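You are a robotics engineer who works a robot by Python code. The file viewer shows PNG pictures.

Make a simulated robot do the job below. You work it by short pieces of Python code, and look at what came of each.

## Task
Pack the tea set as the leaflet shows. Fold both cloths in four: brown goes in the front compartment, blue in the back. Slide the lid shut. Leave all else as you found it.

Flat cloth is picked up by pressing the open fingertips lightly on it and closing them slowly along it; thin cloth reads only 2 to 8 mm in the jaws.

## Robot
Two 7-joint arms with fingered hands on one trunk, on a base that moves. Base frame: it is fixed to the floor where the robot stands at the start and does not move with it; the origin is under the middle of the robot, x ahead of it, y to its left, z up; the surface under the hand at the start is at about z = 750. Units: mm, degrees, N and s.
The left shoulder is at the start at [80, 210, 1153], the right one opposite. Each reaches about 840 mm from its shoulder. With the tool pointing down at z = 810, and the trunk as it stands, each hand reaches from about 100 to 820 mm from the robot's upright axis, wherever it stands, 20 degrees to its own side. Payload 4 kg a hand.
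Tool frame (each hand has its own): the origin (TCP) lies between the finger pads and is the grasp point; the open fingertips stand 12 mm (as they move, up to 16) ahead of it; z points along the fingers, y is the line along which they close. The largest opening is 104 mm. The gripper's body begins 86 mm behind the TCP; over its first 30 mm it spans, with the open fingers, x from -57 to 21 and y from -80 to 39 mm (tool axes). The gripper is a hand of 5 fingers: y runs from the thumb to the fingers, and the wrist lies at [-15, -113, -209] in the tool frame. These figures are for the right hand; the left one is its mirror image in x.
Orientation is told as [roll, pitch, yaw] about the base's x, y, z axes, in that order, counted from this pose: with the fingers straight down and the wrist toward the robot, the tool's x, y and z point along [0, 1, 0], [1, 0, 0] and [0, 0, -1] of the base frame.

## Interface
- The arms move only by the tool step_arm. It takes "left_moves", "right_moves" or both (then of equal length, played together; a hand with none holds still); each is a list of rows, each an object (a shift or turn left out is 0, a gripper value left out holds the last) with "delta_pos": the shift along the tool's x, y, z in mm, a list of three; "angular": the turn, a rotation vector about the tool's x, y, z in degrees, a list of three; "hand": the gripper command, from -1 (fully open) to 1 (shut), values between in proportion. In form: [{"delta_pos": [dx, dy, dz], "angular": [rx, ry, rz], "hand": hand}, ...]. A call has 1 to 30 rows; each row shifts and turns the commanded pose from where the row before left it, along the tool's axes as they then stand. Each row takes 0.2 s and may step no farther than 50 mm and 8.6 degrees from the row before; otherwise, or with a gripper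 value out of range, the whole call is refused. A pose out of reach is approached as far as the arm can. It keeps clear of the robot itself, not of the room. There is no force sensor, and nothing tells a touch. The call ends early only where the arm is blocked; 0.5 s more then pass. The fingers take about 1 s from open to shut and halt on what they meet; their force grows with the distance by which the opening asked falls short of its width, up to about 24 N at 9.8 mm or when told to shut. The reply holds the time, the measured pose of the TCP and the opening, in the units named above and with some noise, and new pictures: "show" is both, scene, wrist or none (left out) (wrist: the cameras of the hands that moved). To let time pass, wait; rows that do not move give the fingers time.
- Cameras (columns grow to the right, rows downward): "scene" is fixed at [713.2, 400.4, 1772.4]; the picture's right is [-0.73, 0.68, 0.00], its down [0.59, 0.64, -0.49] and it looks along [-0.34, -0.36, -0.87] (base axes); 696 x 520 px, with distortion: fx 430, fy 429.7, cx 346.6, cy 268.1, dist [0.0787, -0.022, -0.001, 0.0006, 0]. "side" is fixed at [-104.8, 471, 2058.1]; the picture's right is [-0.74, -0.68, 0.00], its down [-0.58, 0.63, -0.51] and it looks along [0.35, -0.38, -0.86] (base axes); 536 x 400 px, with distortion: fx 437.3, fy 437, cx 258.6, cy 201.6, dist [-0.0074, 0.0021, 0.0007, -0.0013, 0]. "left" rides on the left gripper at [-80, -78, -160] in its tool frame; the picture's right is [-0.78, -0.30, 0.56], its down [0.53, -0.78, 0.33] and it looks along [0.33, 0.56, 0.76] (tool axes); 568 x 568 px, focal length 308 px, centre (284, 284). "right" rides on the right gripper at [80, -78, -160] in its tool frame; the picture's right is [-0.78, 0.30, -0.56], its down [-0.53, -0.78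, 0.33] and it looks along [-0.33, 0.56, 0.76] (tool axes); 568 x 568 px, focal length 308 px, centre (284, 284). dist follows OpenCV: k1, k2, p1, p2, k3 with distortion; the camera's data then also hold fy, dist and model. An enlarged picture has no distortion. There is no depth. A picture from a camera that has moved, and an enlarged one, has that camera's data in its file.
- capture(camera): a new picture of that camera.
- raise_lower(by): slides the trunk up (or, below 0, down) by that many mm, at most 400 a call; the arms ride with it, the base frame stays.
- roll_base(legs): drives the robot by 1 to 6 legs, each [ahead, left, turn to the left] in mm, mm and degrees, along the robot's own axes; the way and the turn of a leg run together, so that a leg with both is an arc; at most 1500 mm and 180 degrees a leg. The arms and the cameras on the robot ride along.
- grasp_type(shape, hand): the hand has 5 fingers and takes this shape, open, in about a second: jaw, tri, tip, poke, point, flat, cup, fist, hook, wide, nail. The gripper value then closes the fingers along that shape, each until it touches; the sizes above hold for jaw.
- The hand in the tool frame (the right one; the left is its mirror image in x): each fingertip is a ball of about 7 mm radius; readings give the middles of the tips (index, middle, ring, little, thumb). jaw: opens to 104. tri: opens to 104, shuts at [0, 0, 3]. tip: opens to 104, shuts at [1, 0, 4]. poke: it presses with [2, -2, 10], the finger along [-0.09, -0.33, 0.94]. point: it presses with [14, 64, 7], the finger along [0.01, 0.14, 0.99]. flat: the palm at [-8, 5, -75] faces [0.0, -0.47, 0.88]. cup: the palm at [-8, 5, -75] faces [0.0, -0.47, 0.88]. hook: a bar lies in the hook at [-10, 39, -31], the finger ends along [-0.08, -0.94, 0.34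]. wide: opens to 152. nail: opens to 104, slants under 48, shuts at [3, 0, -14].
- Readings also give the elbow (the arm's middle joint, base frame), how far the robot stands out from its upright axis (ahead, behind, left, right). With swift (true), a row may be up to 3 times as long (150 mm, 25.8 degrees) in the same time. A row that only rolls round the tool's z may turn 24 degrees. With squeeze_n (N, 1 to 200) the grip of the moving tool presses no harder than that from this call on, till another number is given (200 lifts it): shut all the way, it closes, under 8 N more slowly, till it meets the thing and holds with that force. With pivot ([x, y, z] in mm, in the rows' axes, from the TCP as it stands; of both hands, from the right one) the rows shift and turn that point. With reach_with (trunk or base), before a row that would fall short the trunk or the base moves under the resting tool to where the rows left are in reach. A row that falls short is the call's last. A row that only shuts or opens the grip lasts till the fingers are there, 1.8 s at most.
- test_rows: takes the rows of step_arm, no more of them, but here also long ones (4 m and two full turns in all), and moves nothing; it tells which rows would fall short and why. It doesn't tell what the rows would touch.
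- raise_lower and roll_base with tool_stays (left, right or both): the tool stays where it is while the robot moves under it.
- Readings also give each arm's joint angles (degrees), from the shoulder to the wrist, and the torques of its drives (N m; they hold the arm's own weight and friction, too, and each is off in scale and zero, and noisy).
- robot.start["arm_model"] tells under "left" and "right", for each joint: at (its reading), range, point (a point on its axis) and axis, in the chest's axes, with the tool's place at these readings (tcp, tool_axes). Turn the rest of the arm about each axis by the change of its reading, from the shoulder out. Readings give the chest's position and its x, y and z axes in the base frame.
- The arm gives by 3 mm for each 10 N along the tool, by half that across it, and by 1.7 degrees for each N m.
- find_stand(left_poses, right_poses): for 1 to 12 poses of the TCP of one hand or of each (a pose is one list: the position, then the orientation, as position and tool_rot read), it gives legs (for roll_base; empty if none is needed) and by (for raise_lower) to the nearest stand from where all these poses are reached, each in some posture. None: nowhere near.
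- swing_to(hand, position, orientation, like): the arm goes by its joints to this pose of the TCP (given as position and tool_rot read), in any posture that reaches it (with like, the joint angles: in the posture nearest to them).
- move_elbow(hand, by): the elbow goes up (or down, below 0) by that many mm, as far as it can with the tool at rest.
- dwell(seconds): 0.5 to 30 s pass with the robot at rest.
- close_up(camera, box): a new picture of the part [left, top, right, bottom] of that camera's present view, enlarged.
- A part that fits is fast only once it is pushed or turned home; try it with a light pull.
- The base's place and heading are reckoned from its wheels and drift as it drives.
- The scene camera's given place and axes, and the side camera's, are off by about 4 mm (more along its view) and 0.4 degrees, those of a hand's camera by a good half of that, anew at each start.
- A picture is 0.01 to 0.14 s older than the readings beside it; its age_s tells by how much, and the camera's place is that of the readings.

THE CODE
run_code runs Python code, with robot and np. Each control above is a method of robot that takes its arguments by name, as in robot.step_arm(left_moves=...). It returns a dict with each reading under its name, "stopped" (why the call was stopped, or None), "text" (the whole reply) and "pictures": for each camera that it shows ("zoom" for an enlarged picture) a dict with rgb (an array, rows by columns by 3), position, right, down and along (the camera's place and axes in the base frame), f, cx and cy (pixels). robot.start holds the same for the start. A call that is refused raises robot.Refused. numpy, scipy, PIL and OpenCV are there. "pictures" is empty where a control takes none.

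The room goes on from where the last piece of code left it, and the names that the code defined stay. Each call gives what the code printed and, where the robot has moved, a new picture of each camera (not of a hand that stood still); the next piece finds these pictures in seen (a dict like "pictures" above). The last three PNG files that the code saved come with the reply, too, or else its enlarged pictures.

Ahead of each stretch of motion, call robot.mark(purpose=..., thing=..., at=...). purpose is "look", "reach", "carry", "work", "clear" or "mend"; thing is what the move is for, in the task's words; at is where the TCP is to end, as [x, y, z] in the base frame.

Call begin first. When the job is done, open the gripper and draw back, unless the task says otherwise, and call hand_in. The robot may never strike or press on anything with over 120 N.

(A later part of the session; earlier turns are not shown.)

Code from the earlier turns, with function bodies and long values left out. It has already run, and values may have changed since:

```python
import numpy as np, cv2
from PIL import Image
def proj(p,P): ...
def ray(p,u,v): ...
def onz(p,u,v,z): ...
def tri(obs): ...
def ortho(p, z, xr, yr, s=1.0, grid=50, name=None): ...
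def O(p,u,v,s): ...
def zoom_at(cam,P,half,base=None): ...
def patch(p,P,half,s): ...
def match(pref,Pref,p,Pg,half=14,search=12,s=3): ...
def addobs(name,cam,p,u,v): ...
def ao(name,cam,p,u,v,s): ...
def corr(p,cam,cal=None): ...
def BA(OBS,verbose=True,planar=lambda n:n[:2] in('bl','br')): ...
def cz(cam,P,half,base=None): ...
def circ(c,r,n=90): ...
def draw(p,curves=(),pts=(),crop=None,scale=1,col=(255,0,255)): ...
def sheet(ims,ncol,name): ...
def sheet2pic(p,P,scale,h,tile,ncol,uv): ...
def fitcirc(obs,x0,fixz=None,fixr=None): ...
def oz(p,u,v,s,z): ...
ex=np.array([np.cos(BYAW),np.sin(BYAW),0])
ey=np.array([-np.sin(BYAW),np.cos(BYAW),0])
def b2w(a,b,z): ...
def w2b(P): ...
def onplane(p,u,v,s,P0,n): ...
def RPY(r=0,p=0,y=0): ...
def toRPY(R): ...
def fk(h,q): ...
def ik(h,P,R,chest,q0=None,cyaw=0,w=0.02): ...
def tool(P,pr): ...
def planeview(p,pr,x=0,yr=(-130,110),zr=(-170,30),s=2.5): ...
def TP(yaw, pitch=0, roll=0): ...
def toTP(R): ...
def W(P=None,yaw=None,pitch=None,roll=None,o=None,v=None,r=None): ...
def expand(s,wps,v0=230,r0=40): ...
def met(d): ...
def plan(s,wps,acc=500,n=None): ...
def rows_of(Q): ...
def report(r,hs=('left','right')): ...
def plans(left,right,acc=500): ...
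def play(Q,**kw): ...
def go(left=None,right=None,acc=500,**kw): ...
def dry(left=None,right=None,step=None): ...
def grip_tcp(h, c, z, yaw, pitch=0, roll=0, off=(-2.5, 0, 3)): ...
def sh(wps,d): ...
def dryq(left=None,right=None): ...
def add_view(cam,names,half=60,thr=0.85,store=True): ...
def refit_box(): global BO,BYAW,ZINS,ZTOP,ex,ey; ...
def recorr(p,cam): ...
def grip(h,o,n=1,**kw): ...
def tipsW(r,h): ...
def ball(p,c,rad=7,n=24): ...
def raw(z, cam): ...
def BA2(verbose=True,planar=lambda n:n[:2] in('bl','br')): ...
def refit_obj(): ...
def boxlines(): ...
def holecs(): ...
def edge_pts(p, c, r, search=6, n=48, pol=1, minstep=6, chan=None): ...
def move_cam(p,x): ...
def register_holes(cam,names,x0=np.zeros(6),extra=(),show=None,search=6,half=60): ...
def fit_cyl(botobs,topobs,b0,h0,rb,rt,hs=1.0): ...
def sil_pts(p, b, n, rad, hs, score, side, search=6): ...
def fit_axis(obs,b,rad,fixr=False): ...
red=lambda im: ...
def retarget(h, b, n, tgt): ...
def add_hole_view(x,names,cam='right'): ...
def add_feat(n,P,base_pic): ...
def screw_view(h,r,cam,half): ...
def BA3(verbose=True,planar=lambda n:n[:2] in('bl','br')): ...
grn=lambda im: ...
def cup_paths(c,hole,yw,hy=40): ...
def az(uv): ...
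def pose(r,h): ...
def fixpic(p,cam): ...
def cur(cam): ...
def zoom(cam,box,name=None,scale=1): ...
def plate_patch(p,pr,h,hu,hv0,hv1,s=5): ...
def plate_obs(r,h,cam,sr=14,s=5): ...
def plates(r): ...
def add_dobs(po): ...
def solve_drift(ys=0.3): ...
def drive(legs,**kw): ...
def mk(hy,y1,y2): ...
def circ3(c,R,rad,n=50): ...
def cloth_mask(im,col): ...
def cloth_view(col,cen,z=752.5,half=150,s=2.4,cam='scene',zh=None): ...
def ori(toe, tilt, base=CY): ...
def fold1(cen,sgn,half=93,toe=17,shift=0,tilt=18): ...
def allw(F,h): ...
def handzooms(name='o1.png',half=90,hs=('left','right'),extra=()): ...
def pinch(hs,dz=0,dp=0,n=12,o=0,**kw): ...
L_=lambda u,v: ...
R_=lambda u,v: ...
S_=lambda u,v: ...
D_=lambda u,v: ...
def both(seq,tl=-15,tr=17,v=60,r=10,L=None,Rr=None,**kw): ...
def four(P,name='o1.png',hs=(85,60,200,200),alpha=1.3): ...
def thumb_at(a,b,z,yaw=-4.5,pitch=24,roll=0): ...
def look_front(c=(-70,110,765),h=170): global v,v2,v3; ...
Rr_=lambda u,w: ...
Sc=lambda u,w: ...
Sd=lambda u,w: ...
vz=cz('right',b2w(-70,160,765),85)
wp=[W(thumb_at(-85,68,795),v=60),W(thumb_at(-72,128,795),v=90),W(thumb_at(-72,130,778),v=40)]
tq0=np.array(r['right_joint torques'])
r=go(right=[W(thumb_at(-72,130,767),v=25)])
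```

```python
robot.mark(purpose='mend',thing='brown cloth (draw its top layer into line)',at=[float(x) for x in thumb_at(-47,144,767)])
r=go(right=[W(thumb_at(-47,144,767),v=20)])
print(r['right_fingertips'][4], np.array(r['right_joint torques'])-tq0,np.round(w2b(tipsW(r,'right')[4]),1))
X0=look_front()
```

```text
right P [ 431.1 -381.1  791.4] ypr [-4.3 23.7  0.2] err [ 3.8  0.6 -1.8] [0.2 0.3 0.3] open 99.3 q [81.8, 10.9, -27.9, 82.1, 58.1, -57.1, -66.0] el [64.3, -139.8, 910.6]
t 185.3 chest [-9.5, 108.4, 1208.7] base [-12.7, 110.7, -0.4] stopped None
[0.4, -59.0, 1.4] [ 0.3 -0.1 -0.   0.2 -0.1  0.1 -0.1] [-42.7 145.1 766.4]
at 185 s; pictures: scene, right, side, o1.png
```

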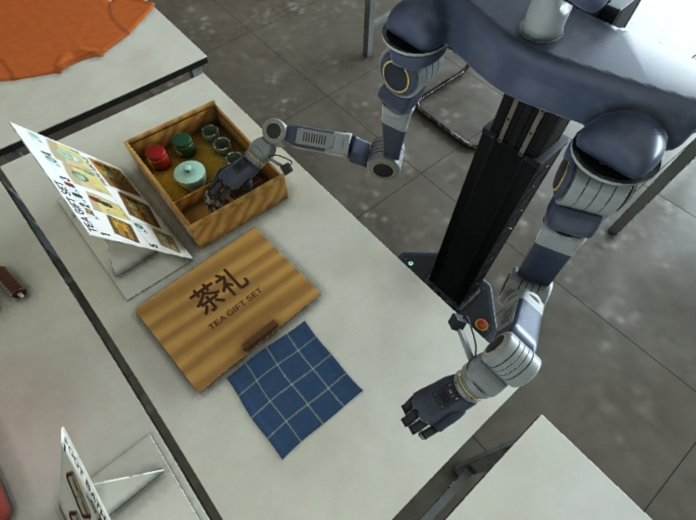

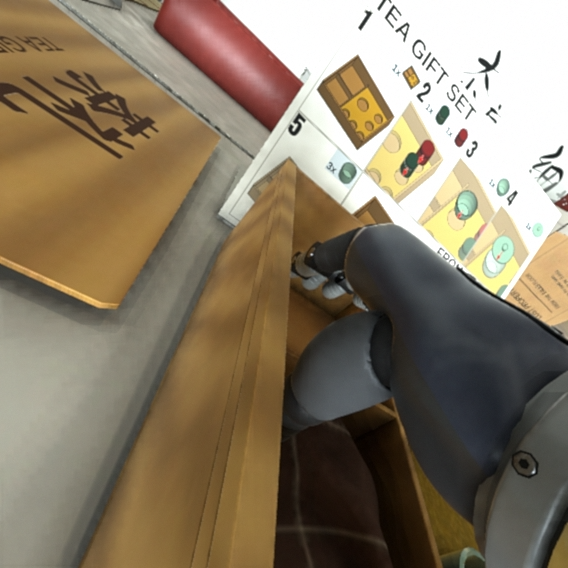

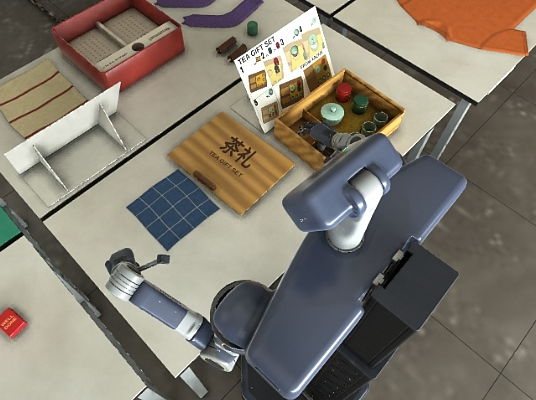

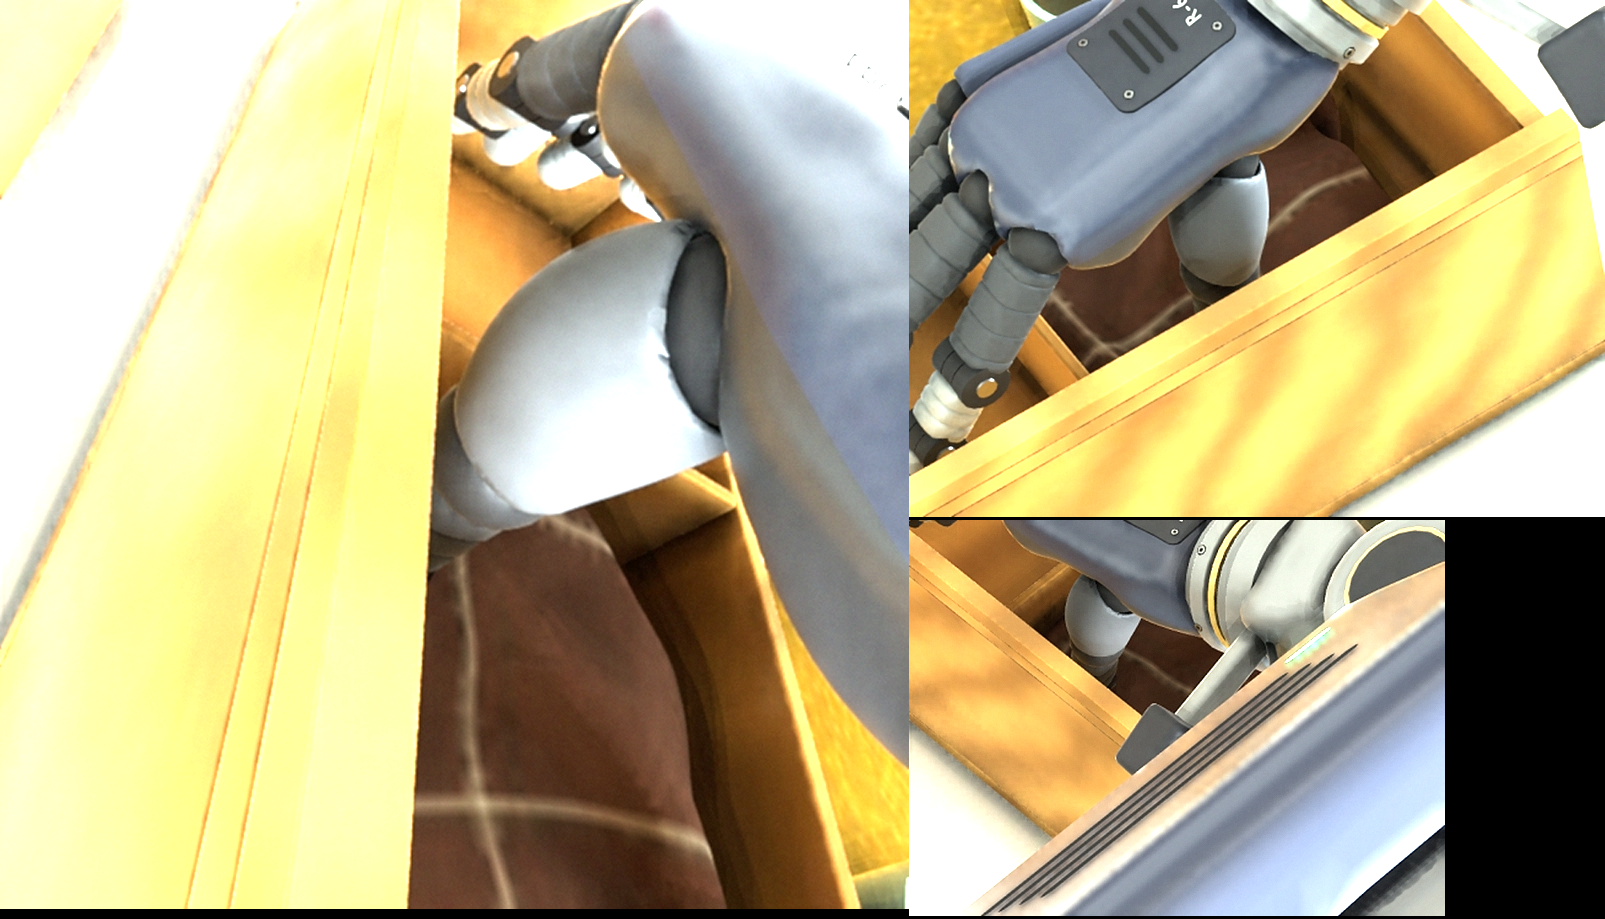

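```python
print(r['right_fingertips'],np.round([w2b(p) for p in tipsW(r,'right')],1))
print('flat cross',np.round(w2b(onz(*Rr_(478,803),767)),1),'end line',np.round(w2b(onz(*Sc(1368,178),766)),1), 'line edge',np.round(w2b(onz(*Rr_(705,845),772)),1))
print(r['text'])
```

```text
[[5.3, 57.3, 3.0], [-12.3, 59.2, 4.3], [-28.2, 59.2, 0.1], [-42.9, 53.3, -17.9], [0.4, -59.0, 1.4]] [[ 64.4 150.3 811.7]
 [ 66.8 132.7 811.2]
 [ 65.1 116.8 815. ]
 [ 52.5 102.  829.1]
 [-42.7 145.1 766.4]]
flat cross [-69.9 102.7 767. ] end line [-118.9   98.   766. ] line edge [-65.3  45.  772. ]
t: 185.3
left_position: [469.7, 366.5, 881.0]
left_tool_rot: [0.3, 0.0, -18.3]
left_opening: 42.5
left_shape: jaw
left_fingertips: [[-5.6, 28.5, 4.1], [10.8, 28.8, 4.3], [27.5, 28.8, 0.7], [41.7, 31.9, -12.4], [0.8, -29.4, 3.5]]
left_joint angles: [26.5, 17.1, -9.1, 105.2, 22.8, -89.9, -28.6]
left_joint torques: [-0.1, 8.12, -0.1, 5.75, 0.39, 0.79, 0.1]
left_elbow: [129.3, 352.7, 915.8]
right_position: [429.3, -383.9, 791.4]
right_tool_rot: [0.2, -23.7, -4.4]
right_opening: 99.3
right_shape: jaw
right_fingertips: [[5.3, 57.3, 3.0], [-12.3, 59.2, 4.3], [-28.2, 59.2, 0.1], [-42.9, 53.3, -17.9], [0.4, -59.0, 1.4]]
right_joint angles: [81.8, 10.9, -27.9, 82.1, 58.1, -57.1, -66.0]
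right_joint torques: [0.67, 7.77, 0.47, 5.6, 1.08, 0.41, 0.01]
right_elbow: [64.3, -139.8, 910.6]
right joints allow a turn about the tool's z of: [240.0, -160.0]
trunk travel left (down, up): [-583.0, 257.0]
robot x, y, heading: [-12.7, 110.7, -0.4]
stands out: [548.0, 270.0, 358.0, 552.0]
chest position: [-9.5, 108.4, 1208.7]
chest axes: [[1.0, -0.0063, -0.0018], [0.0063, 1.0, 0.0004], [0.0018, -0.0004, 1.0]]
at 185 s; pictures: none, as the robot has not moved
```

```python
end=b2w(-20,92,850)
robot.mark(purpose='look',thing='brown cloth',at=[float(x) for x in end])
r=go(right=[W(thumb_at(-52,140,800),v=60),W(end,-4.5,12,0,v=80,r=20)])
X0=look_front(c=(-70,114,765),h=130)
```

```text
right P [ 396.8 -432.6  848.7] ypr [-4.6 11.9  0.3] err [ 0.5 -1.2 -1.3] [ 0.3  0.1 -0.1] open 99.3 q [85.1, 25.2, -31.0, 84.7, 49.7, -72.9, -48.7] el [63.0, -212.4, 929.8]
t 187.3 chest [-9.5, 108.0, 1208.9] base [-12.7, 110.7, -0.4] stopped None
at 187 s; pictures: scene, right, side, o1.png
```

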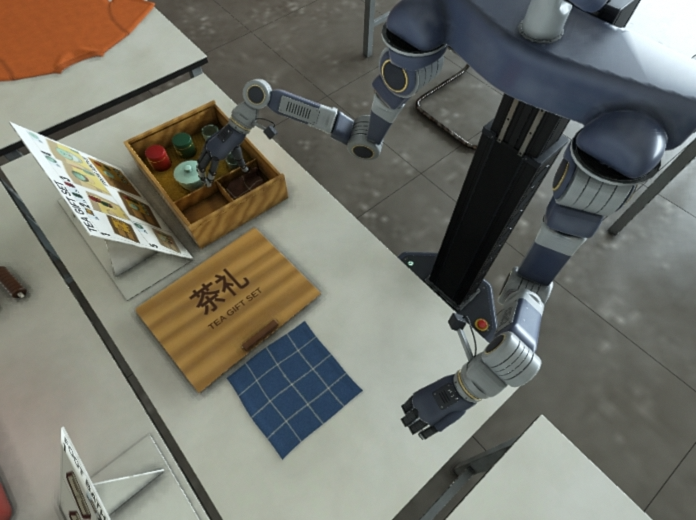

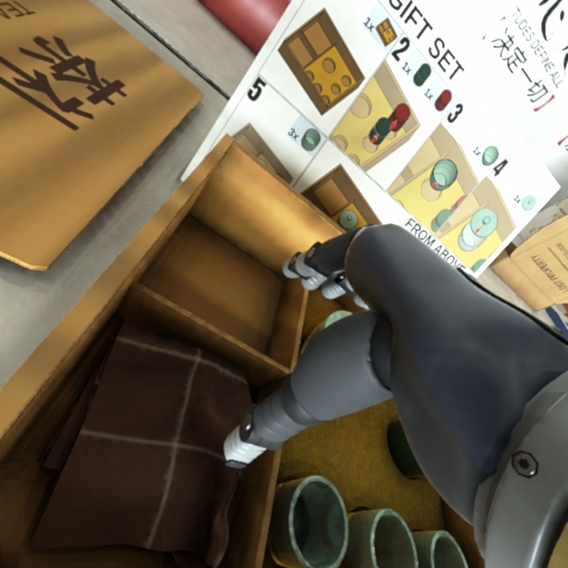

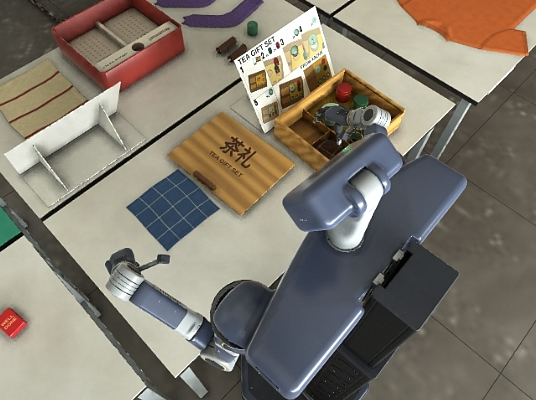

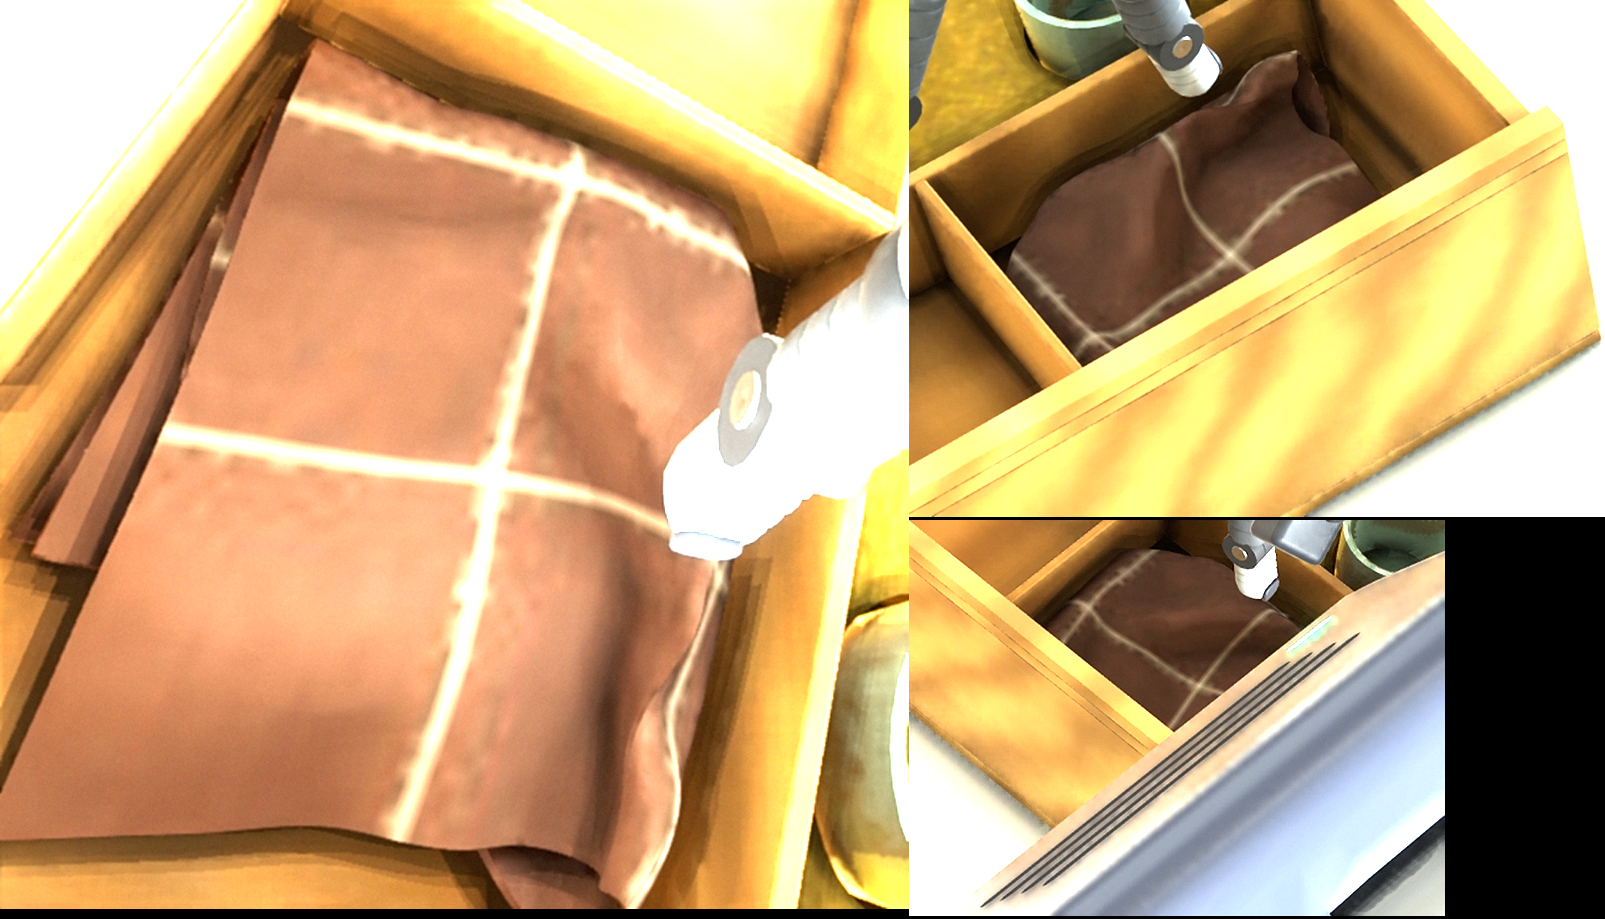

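```python
for n,obs in [('flat cross',[Rr_(490,475),Sc(1232,254),Sd(1198,686)]),('fold cross',[Rr_(572,185),Sc(1102,342),Sd(1085,605)]),('end line',[Rr_(400,840),Sc(1353,166)])]:
    X,res=tri(obs); print(n,np.round(w2b(X),1),np.round(res,1))
for n,(u,w),z in [('L3',(35,555),759),('L4',(10,535),758),('top corner',(-22,842),762),('top line',(162,435),767),('fold L',(318,40),775),('mid L',(290,107),777),('2nd line',(218,258),764)]:
    print(n,np.round(w2b(onz(*Rr_(u,w),z)),1))
vz=cz('right',b2w(-70,114,765),190)
def boxortho(p,z,ar=(-150,10),br=(30,195),s=5):
    A,B=np.meshgrid(np.arange(ar[1],ar[0],-1/s),np.arange(br[1],br[0],-1/s),indexing='ij')
    Wp=b2w(0,0,z)+A[...,None]*np.r_[ex[:2],0]+B[...,None]*np.r_[ey[:2],0]
    uv=proj(p,Wp).astype(np.float32); im=cv2.remap(p['rgb'],uv[...,0],uv[...,1],cv2.INTER_CUBIC); ov=im.copy()
    for a in range(-140,160,20):
        k=int((ar[1]-a)*s); cv2.line(ov,(0,k),(im.shape[1],k),(90,90,0),1); cv2.putText(im,str(a),(1,k-2),0,0.45,(255,0,255),1)
    for b in range(-200,220,20):
        k=int((br[1]-b)*s); cv2.line(ov,(k,0),(k,im.shape[0]),(90,90,0),1); cv2.putText(im,str(b),(k+2,12),0,0.45,(255,0,255),1)
    return cv2.addWeighted(im,0.8,ov,0.2,0)
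Image.fromarray(cv2.convertScaleAbs(boxortho(vz,762),alpha=2.4)).save('o2.png')
```

```text
flat cross [-69.6 103.8 769. ] [0.1 0.2 0.1]
fold cross [-16.1 115.3 779.9] [1.3 2.  2.1]
end line [-120.2   94.1  765.5] [0.2 0.2]
L3 [-100.   163.3  759. ]
L4 [-98.6 167.9 758. ]
top corner [-131.3  149.3  762. ]
top line [-81.3 157.2 767. ]
fold L [-11.8 172.1 775. ]
mid L [-27.4 169.4 777. ]
2nd line [-52.4 164.9 764. ]
at 187 s; pictures: o2.png
```

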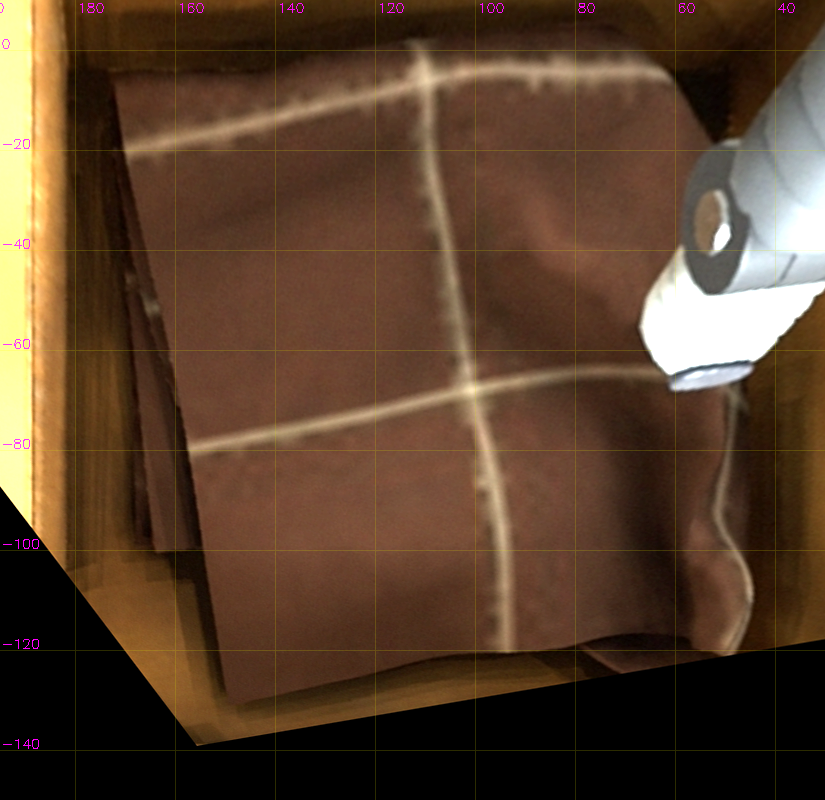

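```python
robot.mark(purpose='mend',thing='brown cloth (square it against the front wall)',at=[float(x) for x in thumb_at(-80,97,764)])
r=go(right=[W(thumb_at(-46,97,800),-4.5,24,0,o=104,v=60,r=20),W(thumb_at(-46,97,774),v=50)]); tq0=np.array(r['right_joint torques'])
r=go(right=[W(thumb_at(-46,97,763.5),v=20)])
print(r['right_fingertips'][4], np.array(r['right_joint torques'])-tq0,np.round(w2b(tipsW(r,'right')[4]),1))
vz=cz('right',b2w(-70,114,765),220)
Image.fromarray(cv2.convertScaleAbs(boxortho(vz,762),alpha=2.4)).save('o2.png')
```

```text
right P [ 426.6 -429.5  798.3] ypr [-4.5 24.2  0.5] err [ 2.  -0.9 -1.9] [ 0.4 -0.2  0.2] open 99.3 q [83.1, 19.3, -27.9, 73.8, 63.8, -58.4, -68.4] el [69.6, -183.4, 919.9]
t 189.5 chest [-9.5, 108.2, 1208.9] base [-12.7, 110.7, -0.4] stopped None
right P [ 425.5 -429.3  790.8] ypr [-4.5 23.9  0.5] err [ 0.9 -0.7  1.1] [0.5 0.1 0.2] open 99.3 q [82.8, 19.1, -27.7, 72.6, 64.0, -57.7, -69.7] el [66.4, -183.2, 917.4]
t 190.7 chest [-10.4, 109.7, 1208.5] base [-12.7, 110.7, -0.4] stopped None
[0.4, -57.9, 1.7] [-0.4 -1.4 -0.7 -2.4 -0.7 -0.1 -0. ] [-43.3  96.8 765.8]
at 191 s; pictures: scene, right, side, o2.png
```

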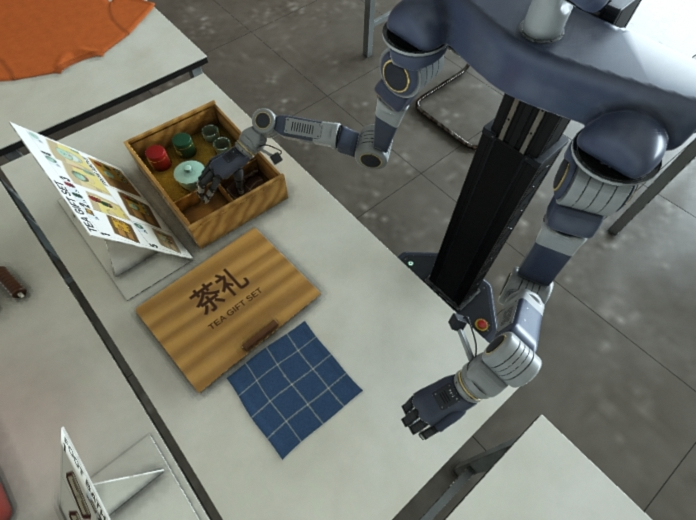

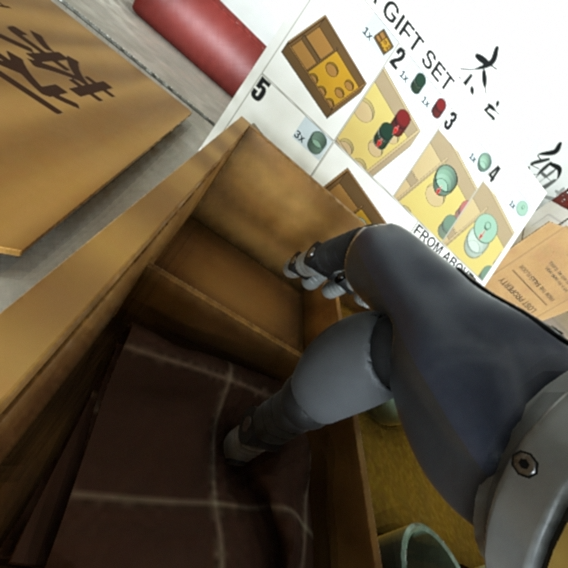

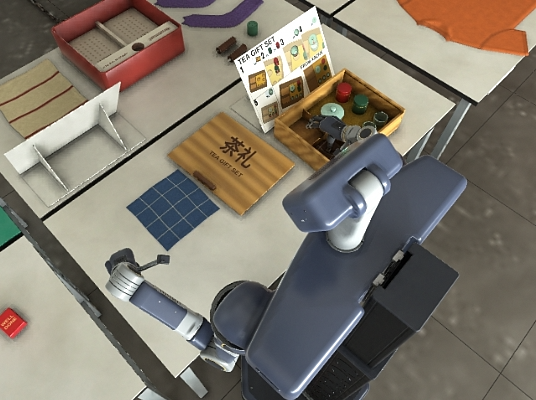

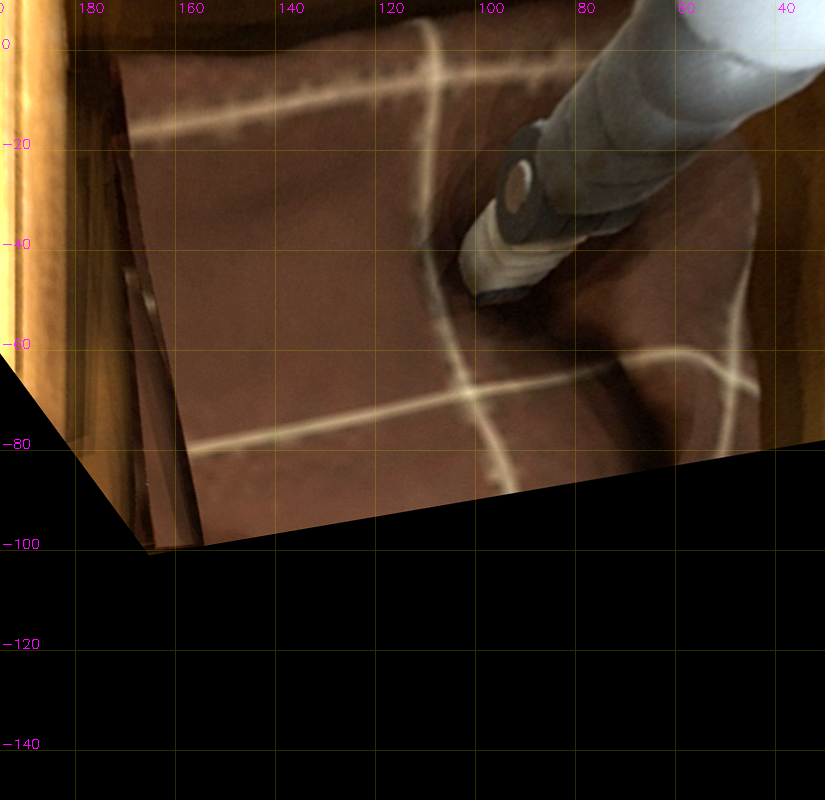

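```python
r=go(right=[W(thumb_at(-64,97,764),v=20)])
print(r['right_fingertips'][4], np.array(r['right_joint torques'])-tq0,np.round(w2b(tipsW(r,'right')[4]),1))
vz=cz('right',b2w(-70,114,765),220)
Image.fromarray(cv2.convertScaleAbs(boxortho(vz,762),alpha=2.4)).save('o2.png')
X0=look_front()
```

```text
right P [ 407.7 -427.1  791.6] ypr [-4.5 23.9  0.3] err [1.1 0.1 1.4] [0.3 0.1 0.1] open 99.5 q [85.3, 17.1, -26.7, 74.8, 63.6, -60.5, -71.2] el [62.5, -172.7, 916.6]
t 192.3 chest [-10.1, 109.4, 1208.5] base [-12.7, 110.7, -0.4] stopped None
[-0.5, -61.4, -0.5] [ 0.3 -0.8 -0.3 -1.2 -0.5 -0.3  0.1] [-65.3  96.7 767.2]
at 192 s; pictures: scene, right, side, o2.png, o1.png
```

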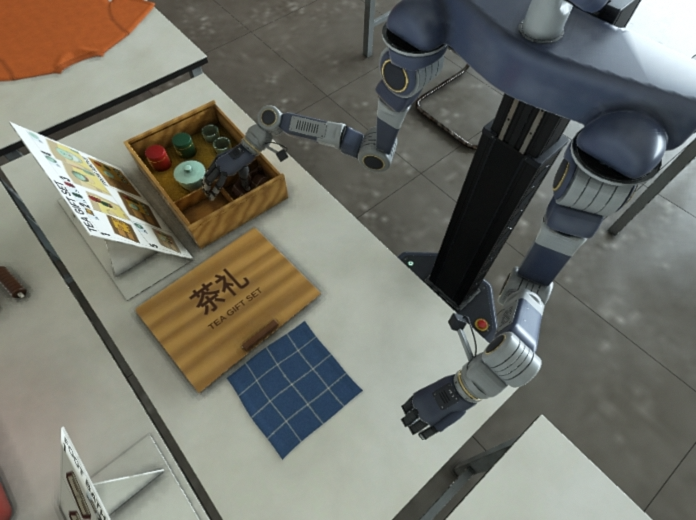

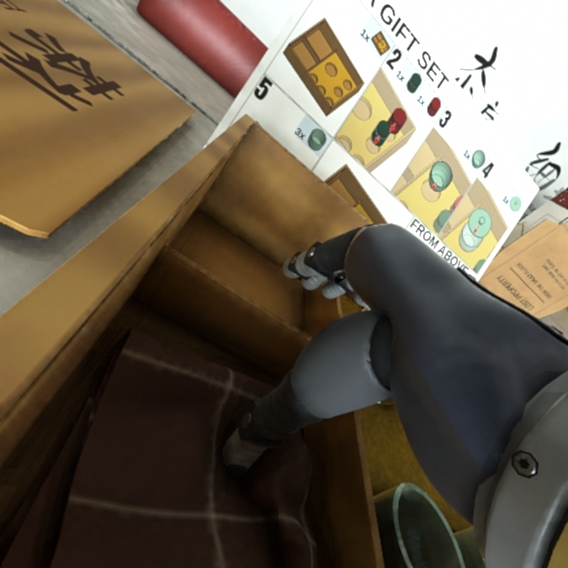

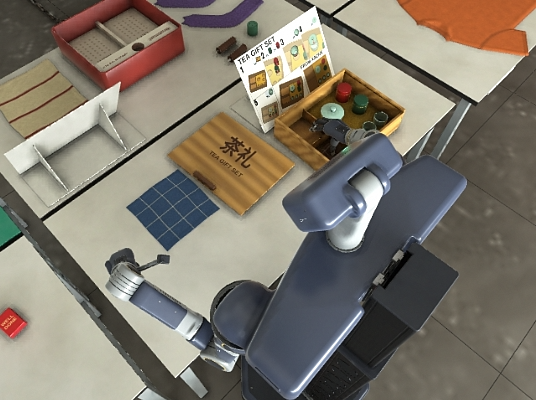

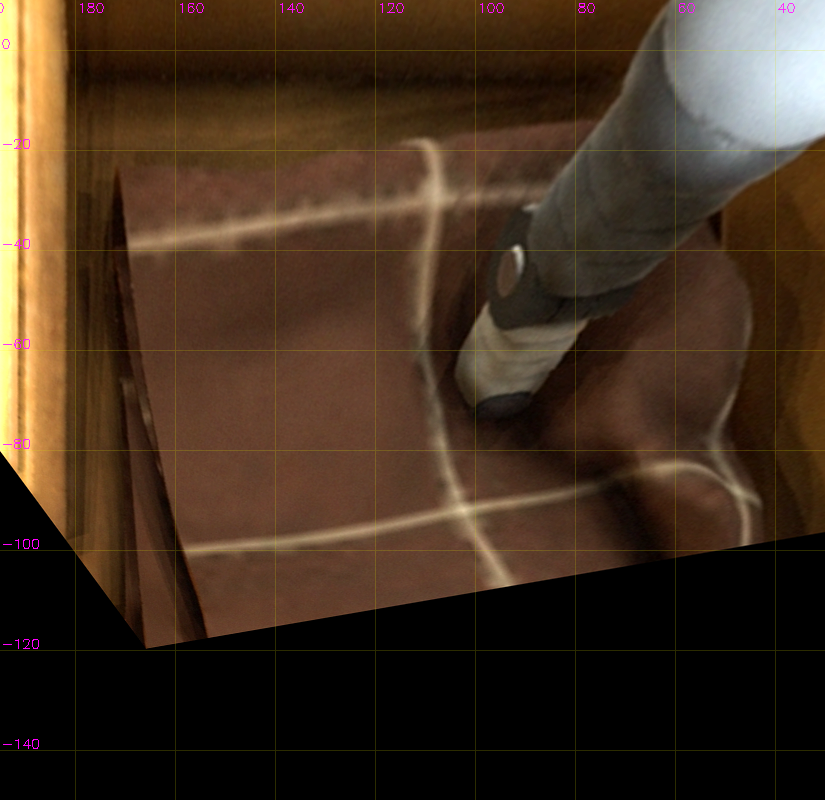

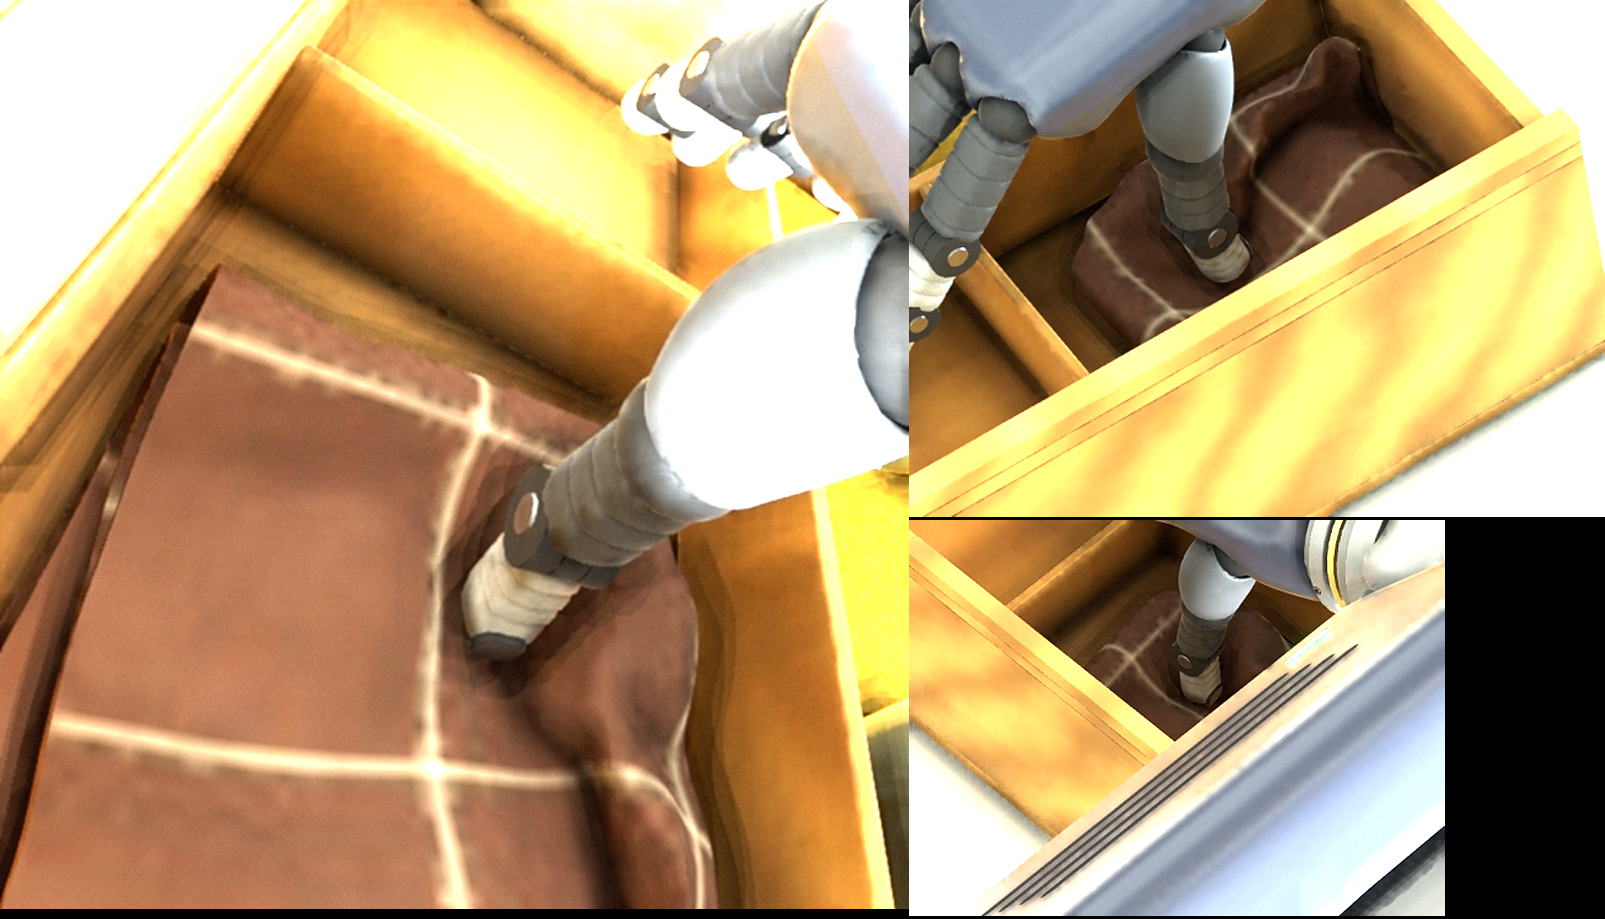

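```python
end=b2w(-32,94,850)
r=go(right=[W(thumb_at(-73,99,764),v=20)])
robot.mark(purpose='clear',thing='brown cloth',at=[float(x) for x in end])
r=go(right=[W(thumb_at(-72,99,790),v=40),W(end,-4.5,10,0,v=80,r=20)])
vz=cz('right',b2w(-70,114,765),220)
Image.fromarray(cv2.convertScaleAbs(boxortho(vz,762),alpha=2.4)).save('o2.png')
X0=look_front(c=(-80,114,765),h=140)
```

```text
right P [ 399.6 -425.1  790. ] ypr [-4.5 23.8  0.4] err [ 1.8 -0.6 -0.2] [0.4 0.2 0.1] open 99.6 q [86.4, 15.9, -26.2, 76.0, 63.3, -61.9, -71.8] el [60.6, -169.2, 912.8]
t 193.5 chest [-10.1, 109.4, 1208.5] base [-12.7, 110.7, -0.4] stopped None
right P [ 386.3 -430.   848.4] ypr [-4.6 10.   0. ] err [ 1.9 -1.6 -1.6] [-0.   0.  -0.1] open 98.4 q [85.8, 24.7, -31.0, 86.3, 47.9, -75.0, -48.1] el [61.7, -211.9, 925.7]
t 195.5 chest [-9.0, 108.1, 1207.3] base [-12.7, 110.7, -0.4] stopped None
at 196 s; pictures: scene, right, side, o2.png, o1.png
```

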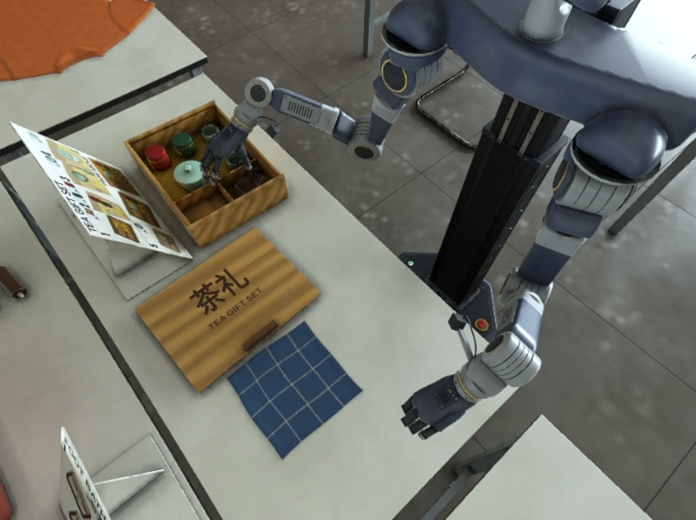

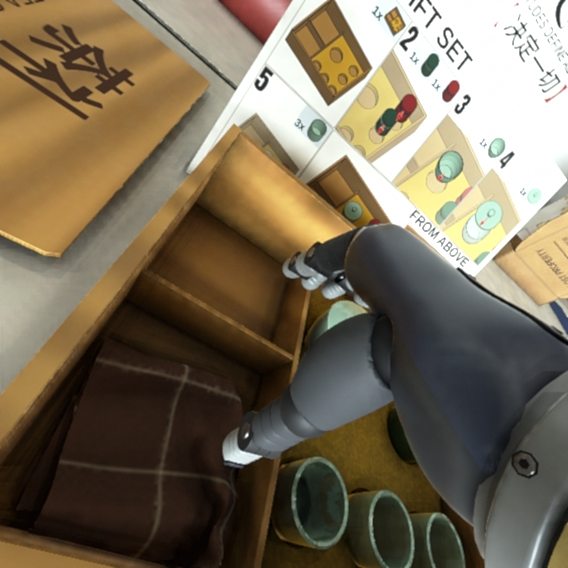

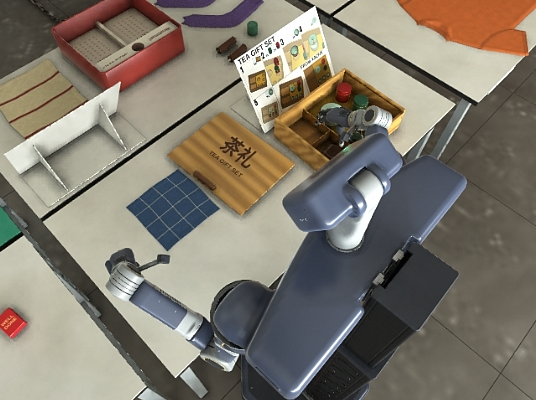

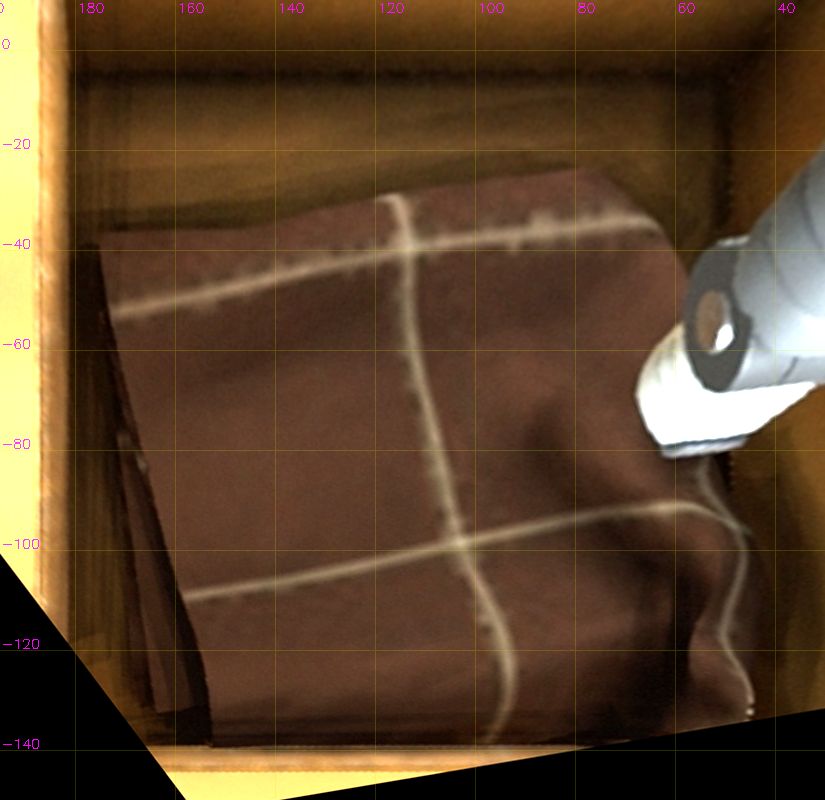

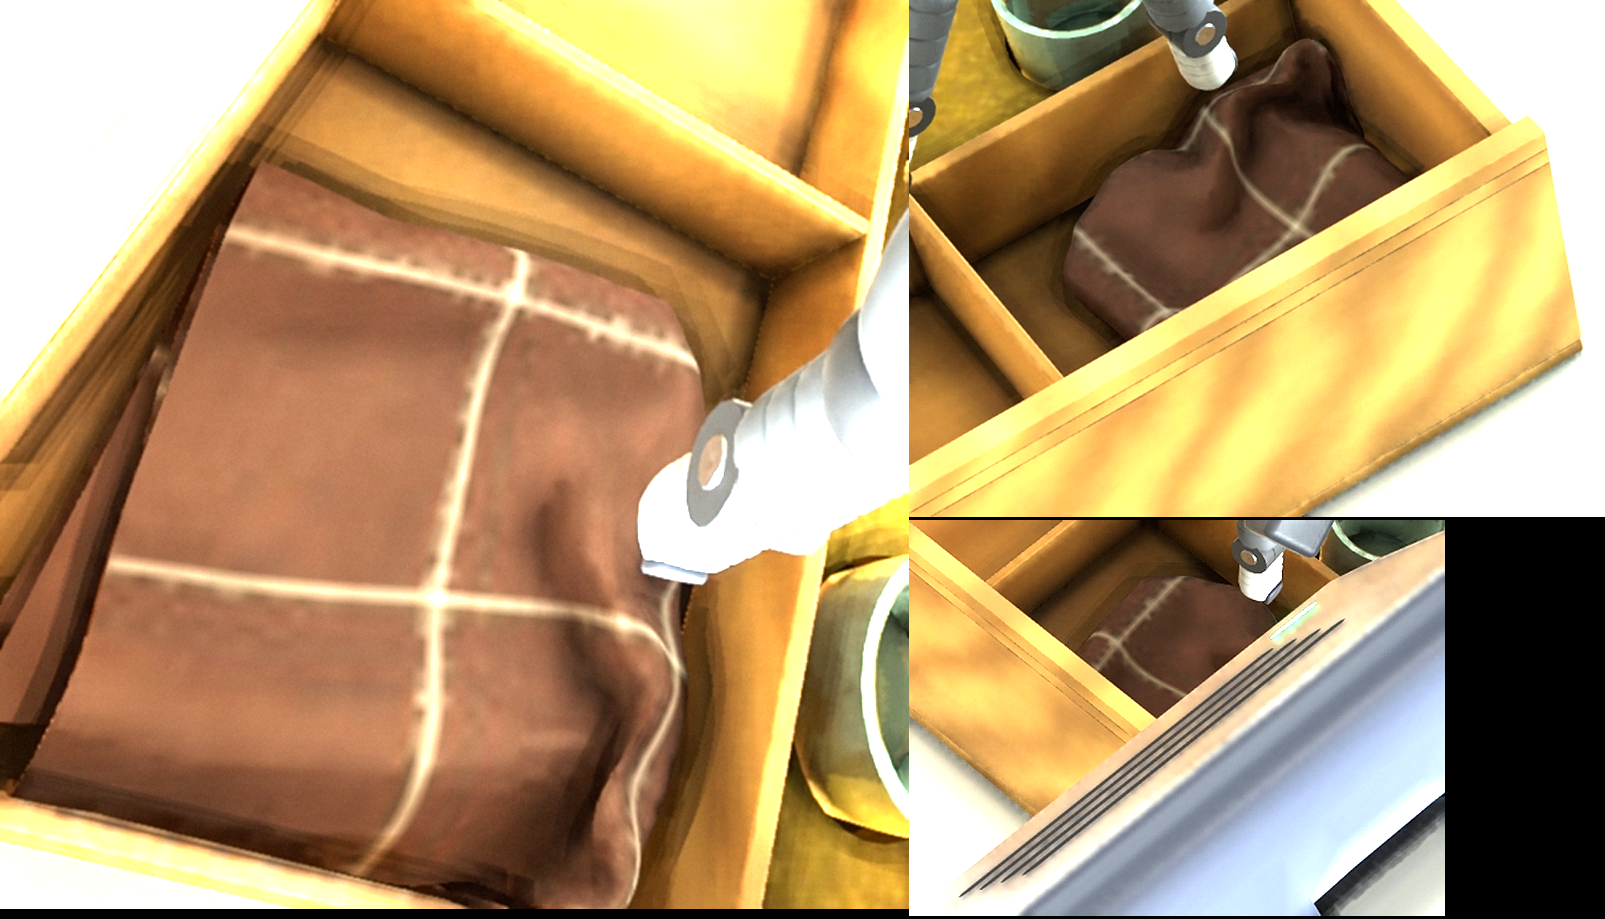

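```python
robot.mark(purpose='work',thing='brown cloth (smooth the top layer)',at=[float(x) for x in thumb_at(-65,108,769)])
r=go(right=[W(thumb_at(-96,103,805),-4.5,23,0,v=60,r=20) | dict(P=thumb_at(-96,103,805,pitch=23)),W(thumb_at(-96,103,769.5,pitch=23),v=45),W(thumb_at(-76,106,769.5,pitch=23),v=20)])
print(r['right_fingertips'][4], np.array(r['right_joint torques'])-tq0,np.round(w2b(tipsW(r,'right')[4]),1))
vz=cz('right',b2w(-70,114,765),220)
Image.fromarray(cv2.convertScaleAbs(boxortho(vz,762),alpha=2.4)).save('o2.png')
X0=look_front(c=(-80,114,765),h=180)
```

```text
right P [ 395.8 -417.9  795.4] ypr [-4.7 22.9  0.3] err [-0.  -0.6  0.6] [ 0.3  0.1 -0.1] open 98.4 q [87.2, 14.8, -27.3, 78.8, 61.2, -62.6, -69.4] el [59.4, -161.0, 913.6]
t 198.7 chest [-9.1, 108.3, 1207.3] base [-12.7, 110.7, -0.4] stopped None
[-0.2, -59.8, 2.2] [-0.4 -1.1 -0.3 -0.   0.1 -0.   0.1] [-75.7 105.5 770.1]
at 199 s; pictures: scene, right, side, o2.png, o1.png
```

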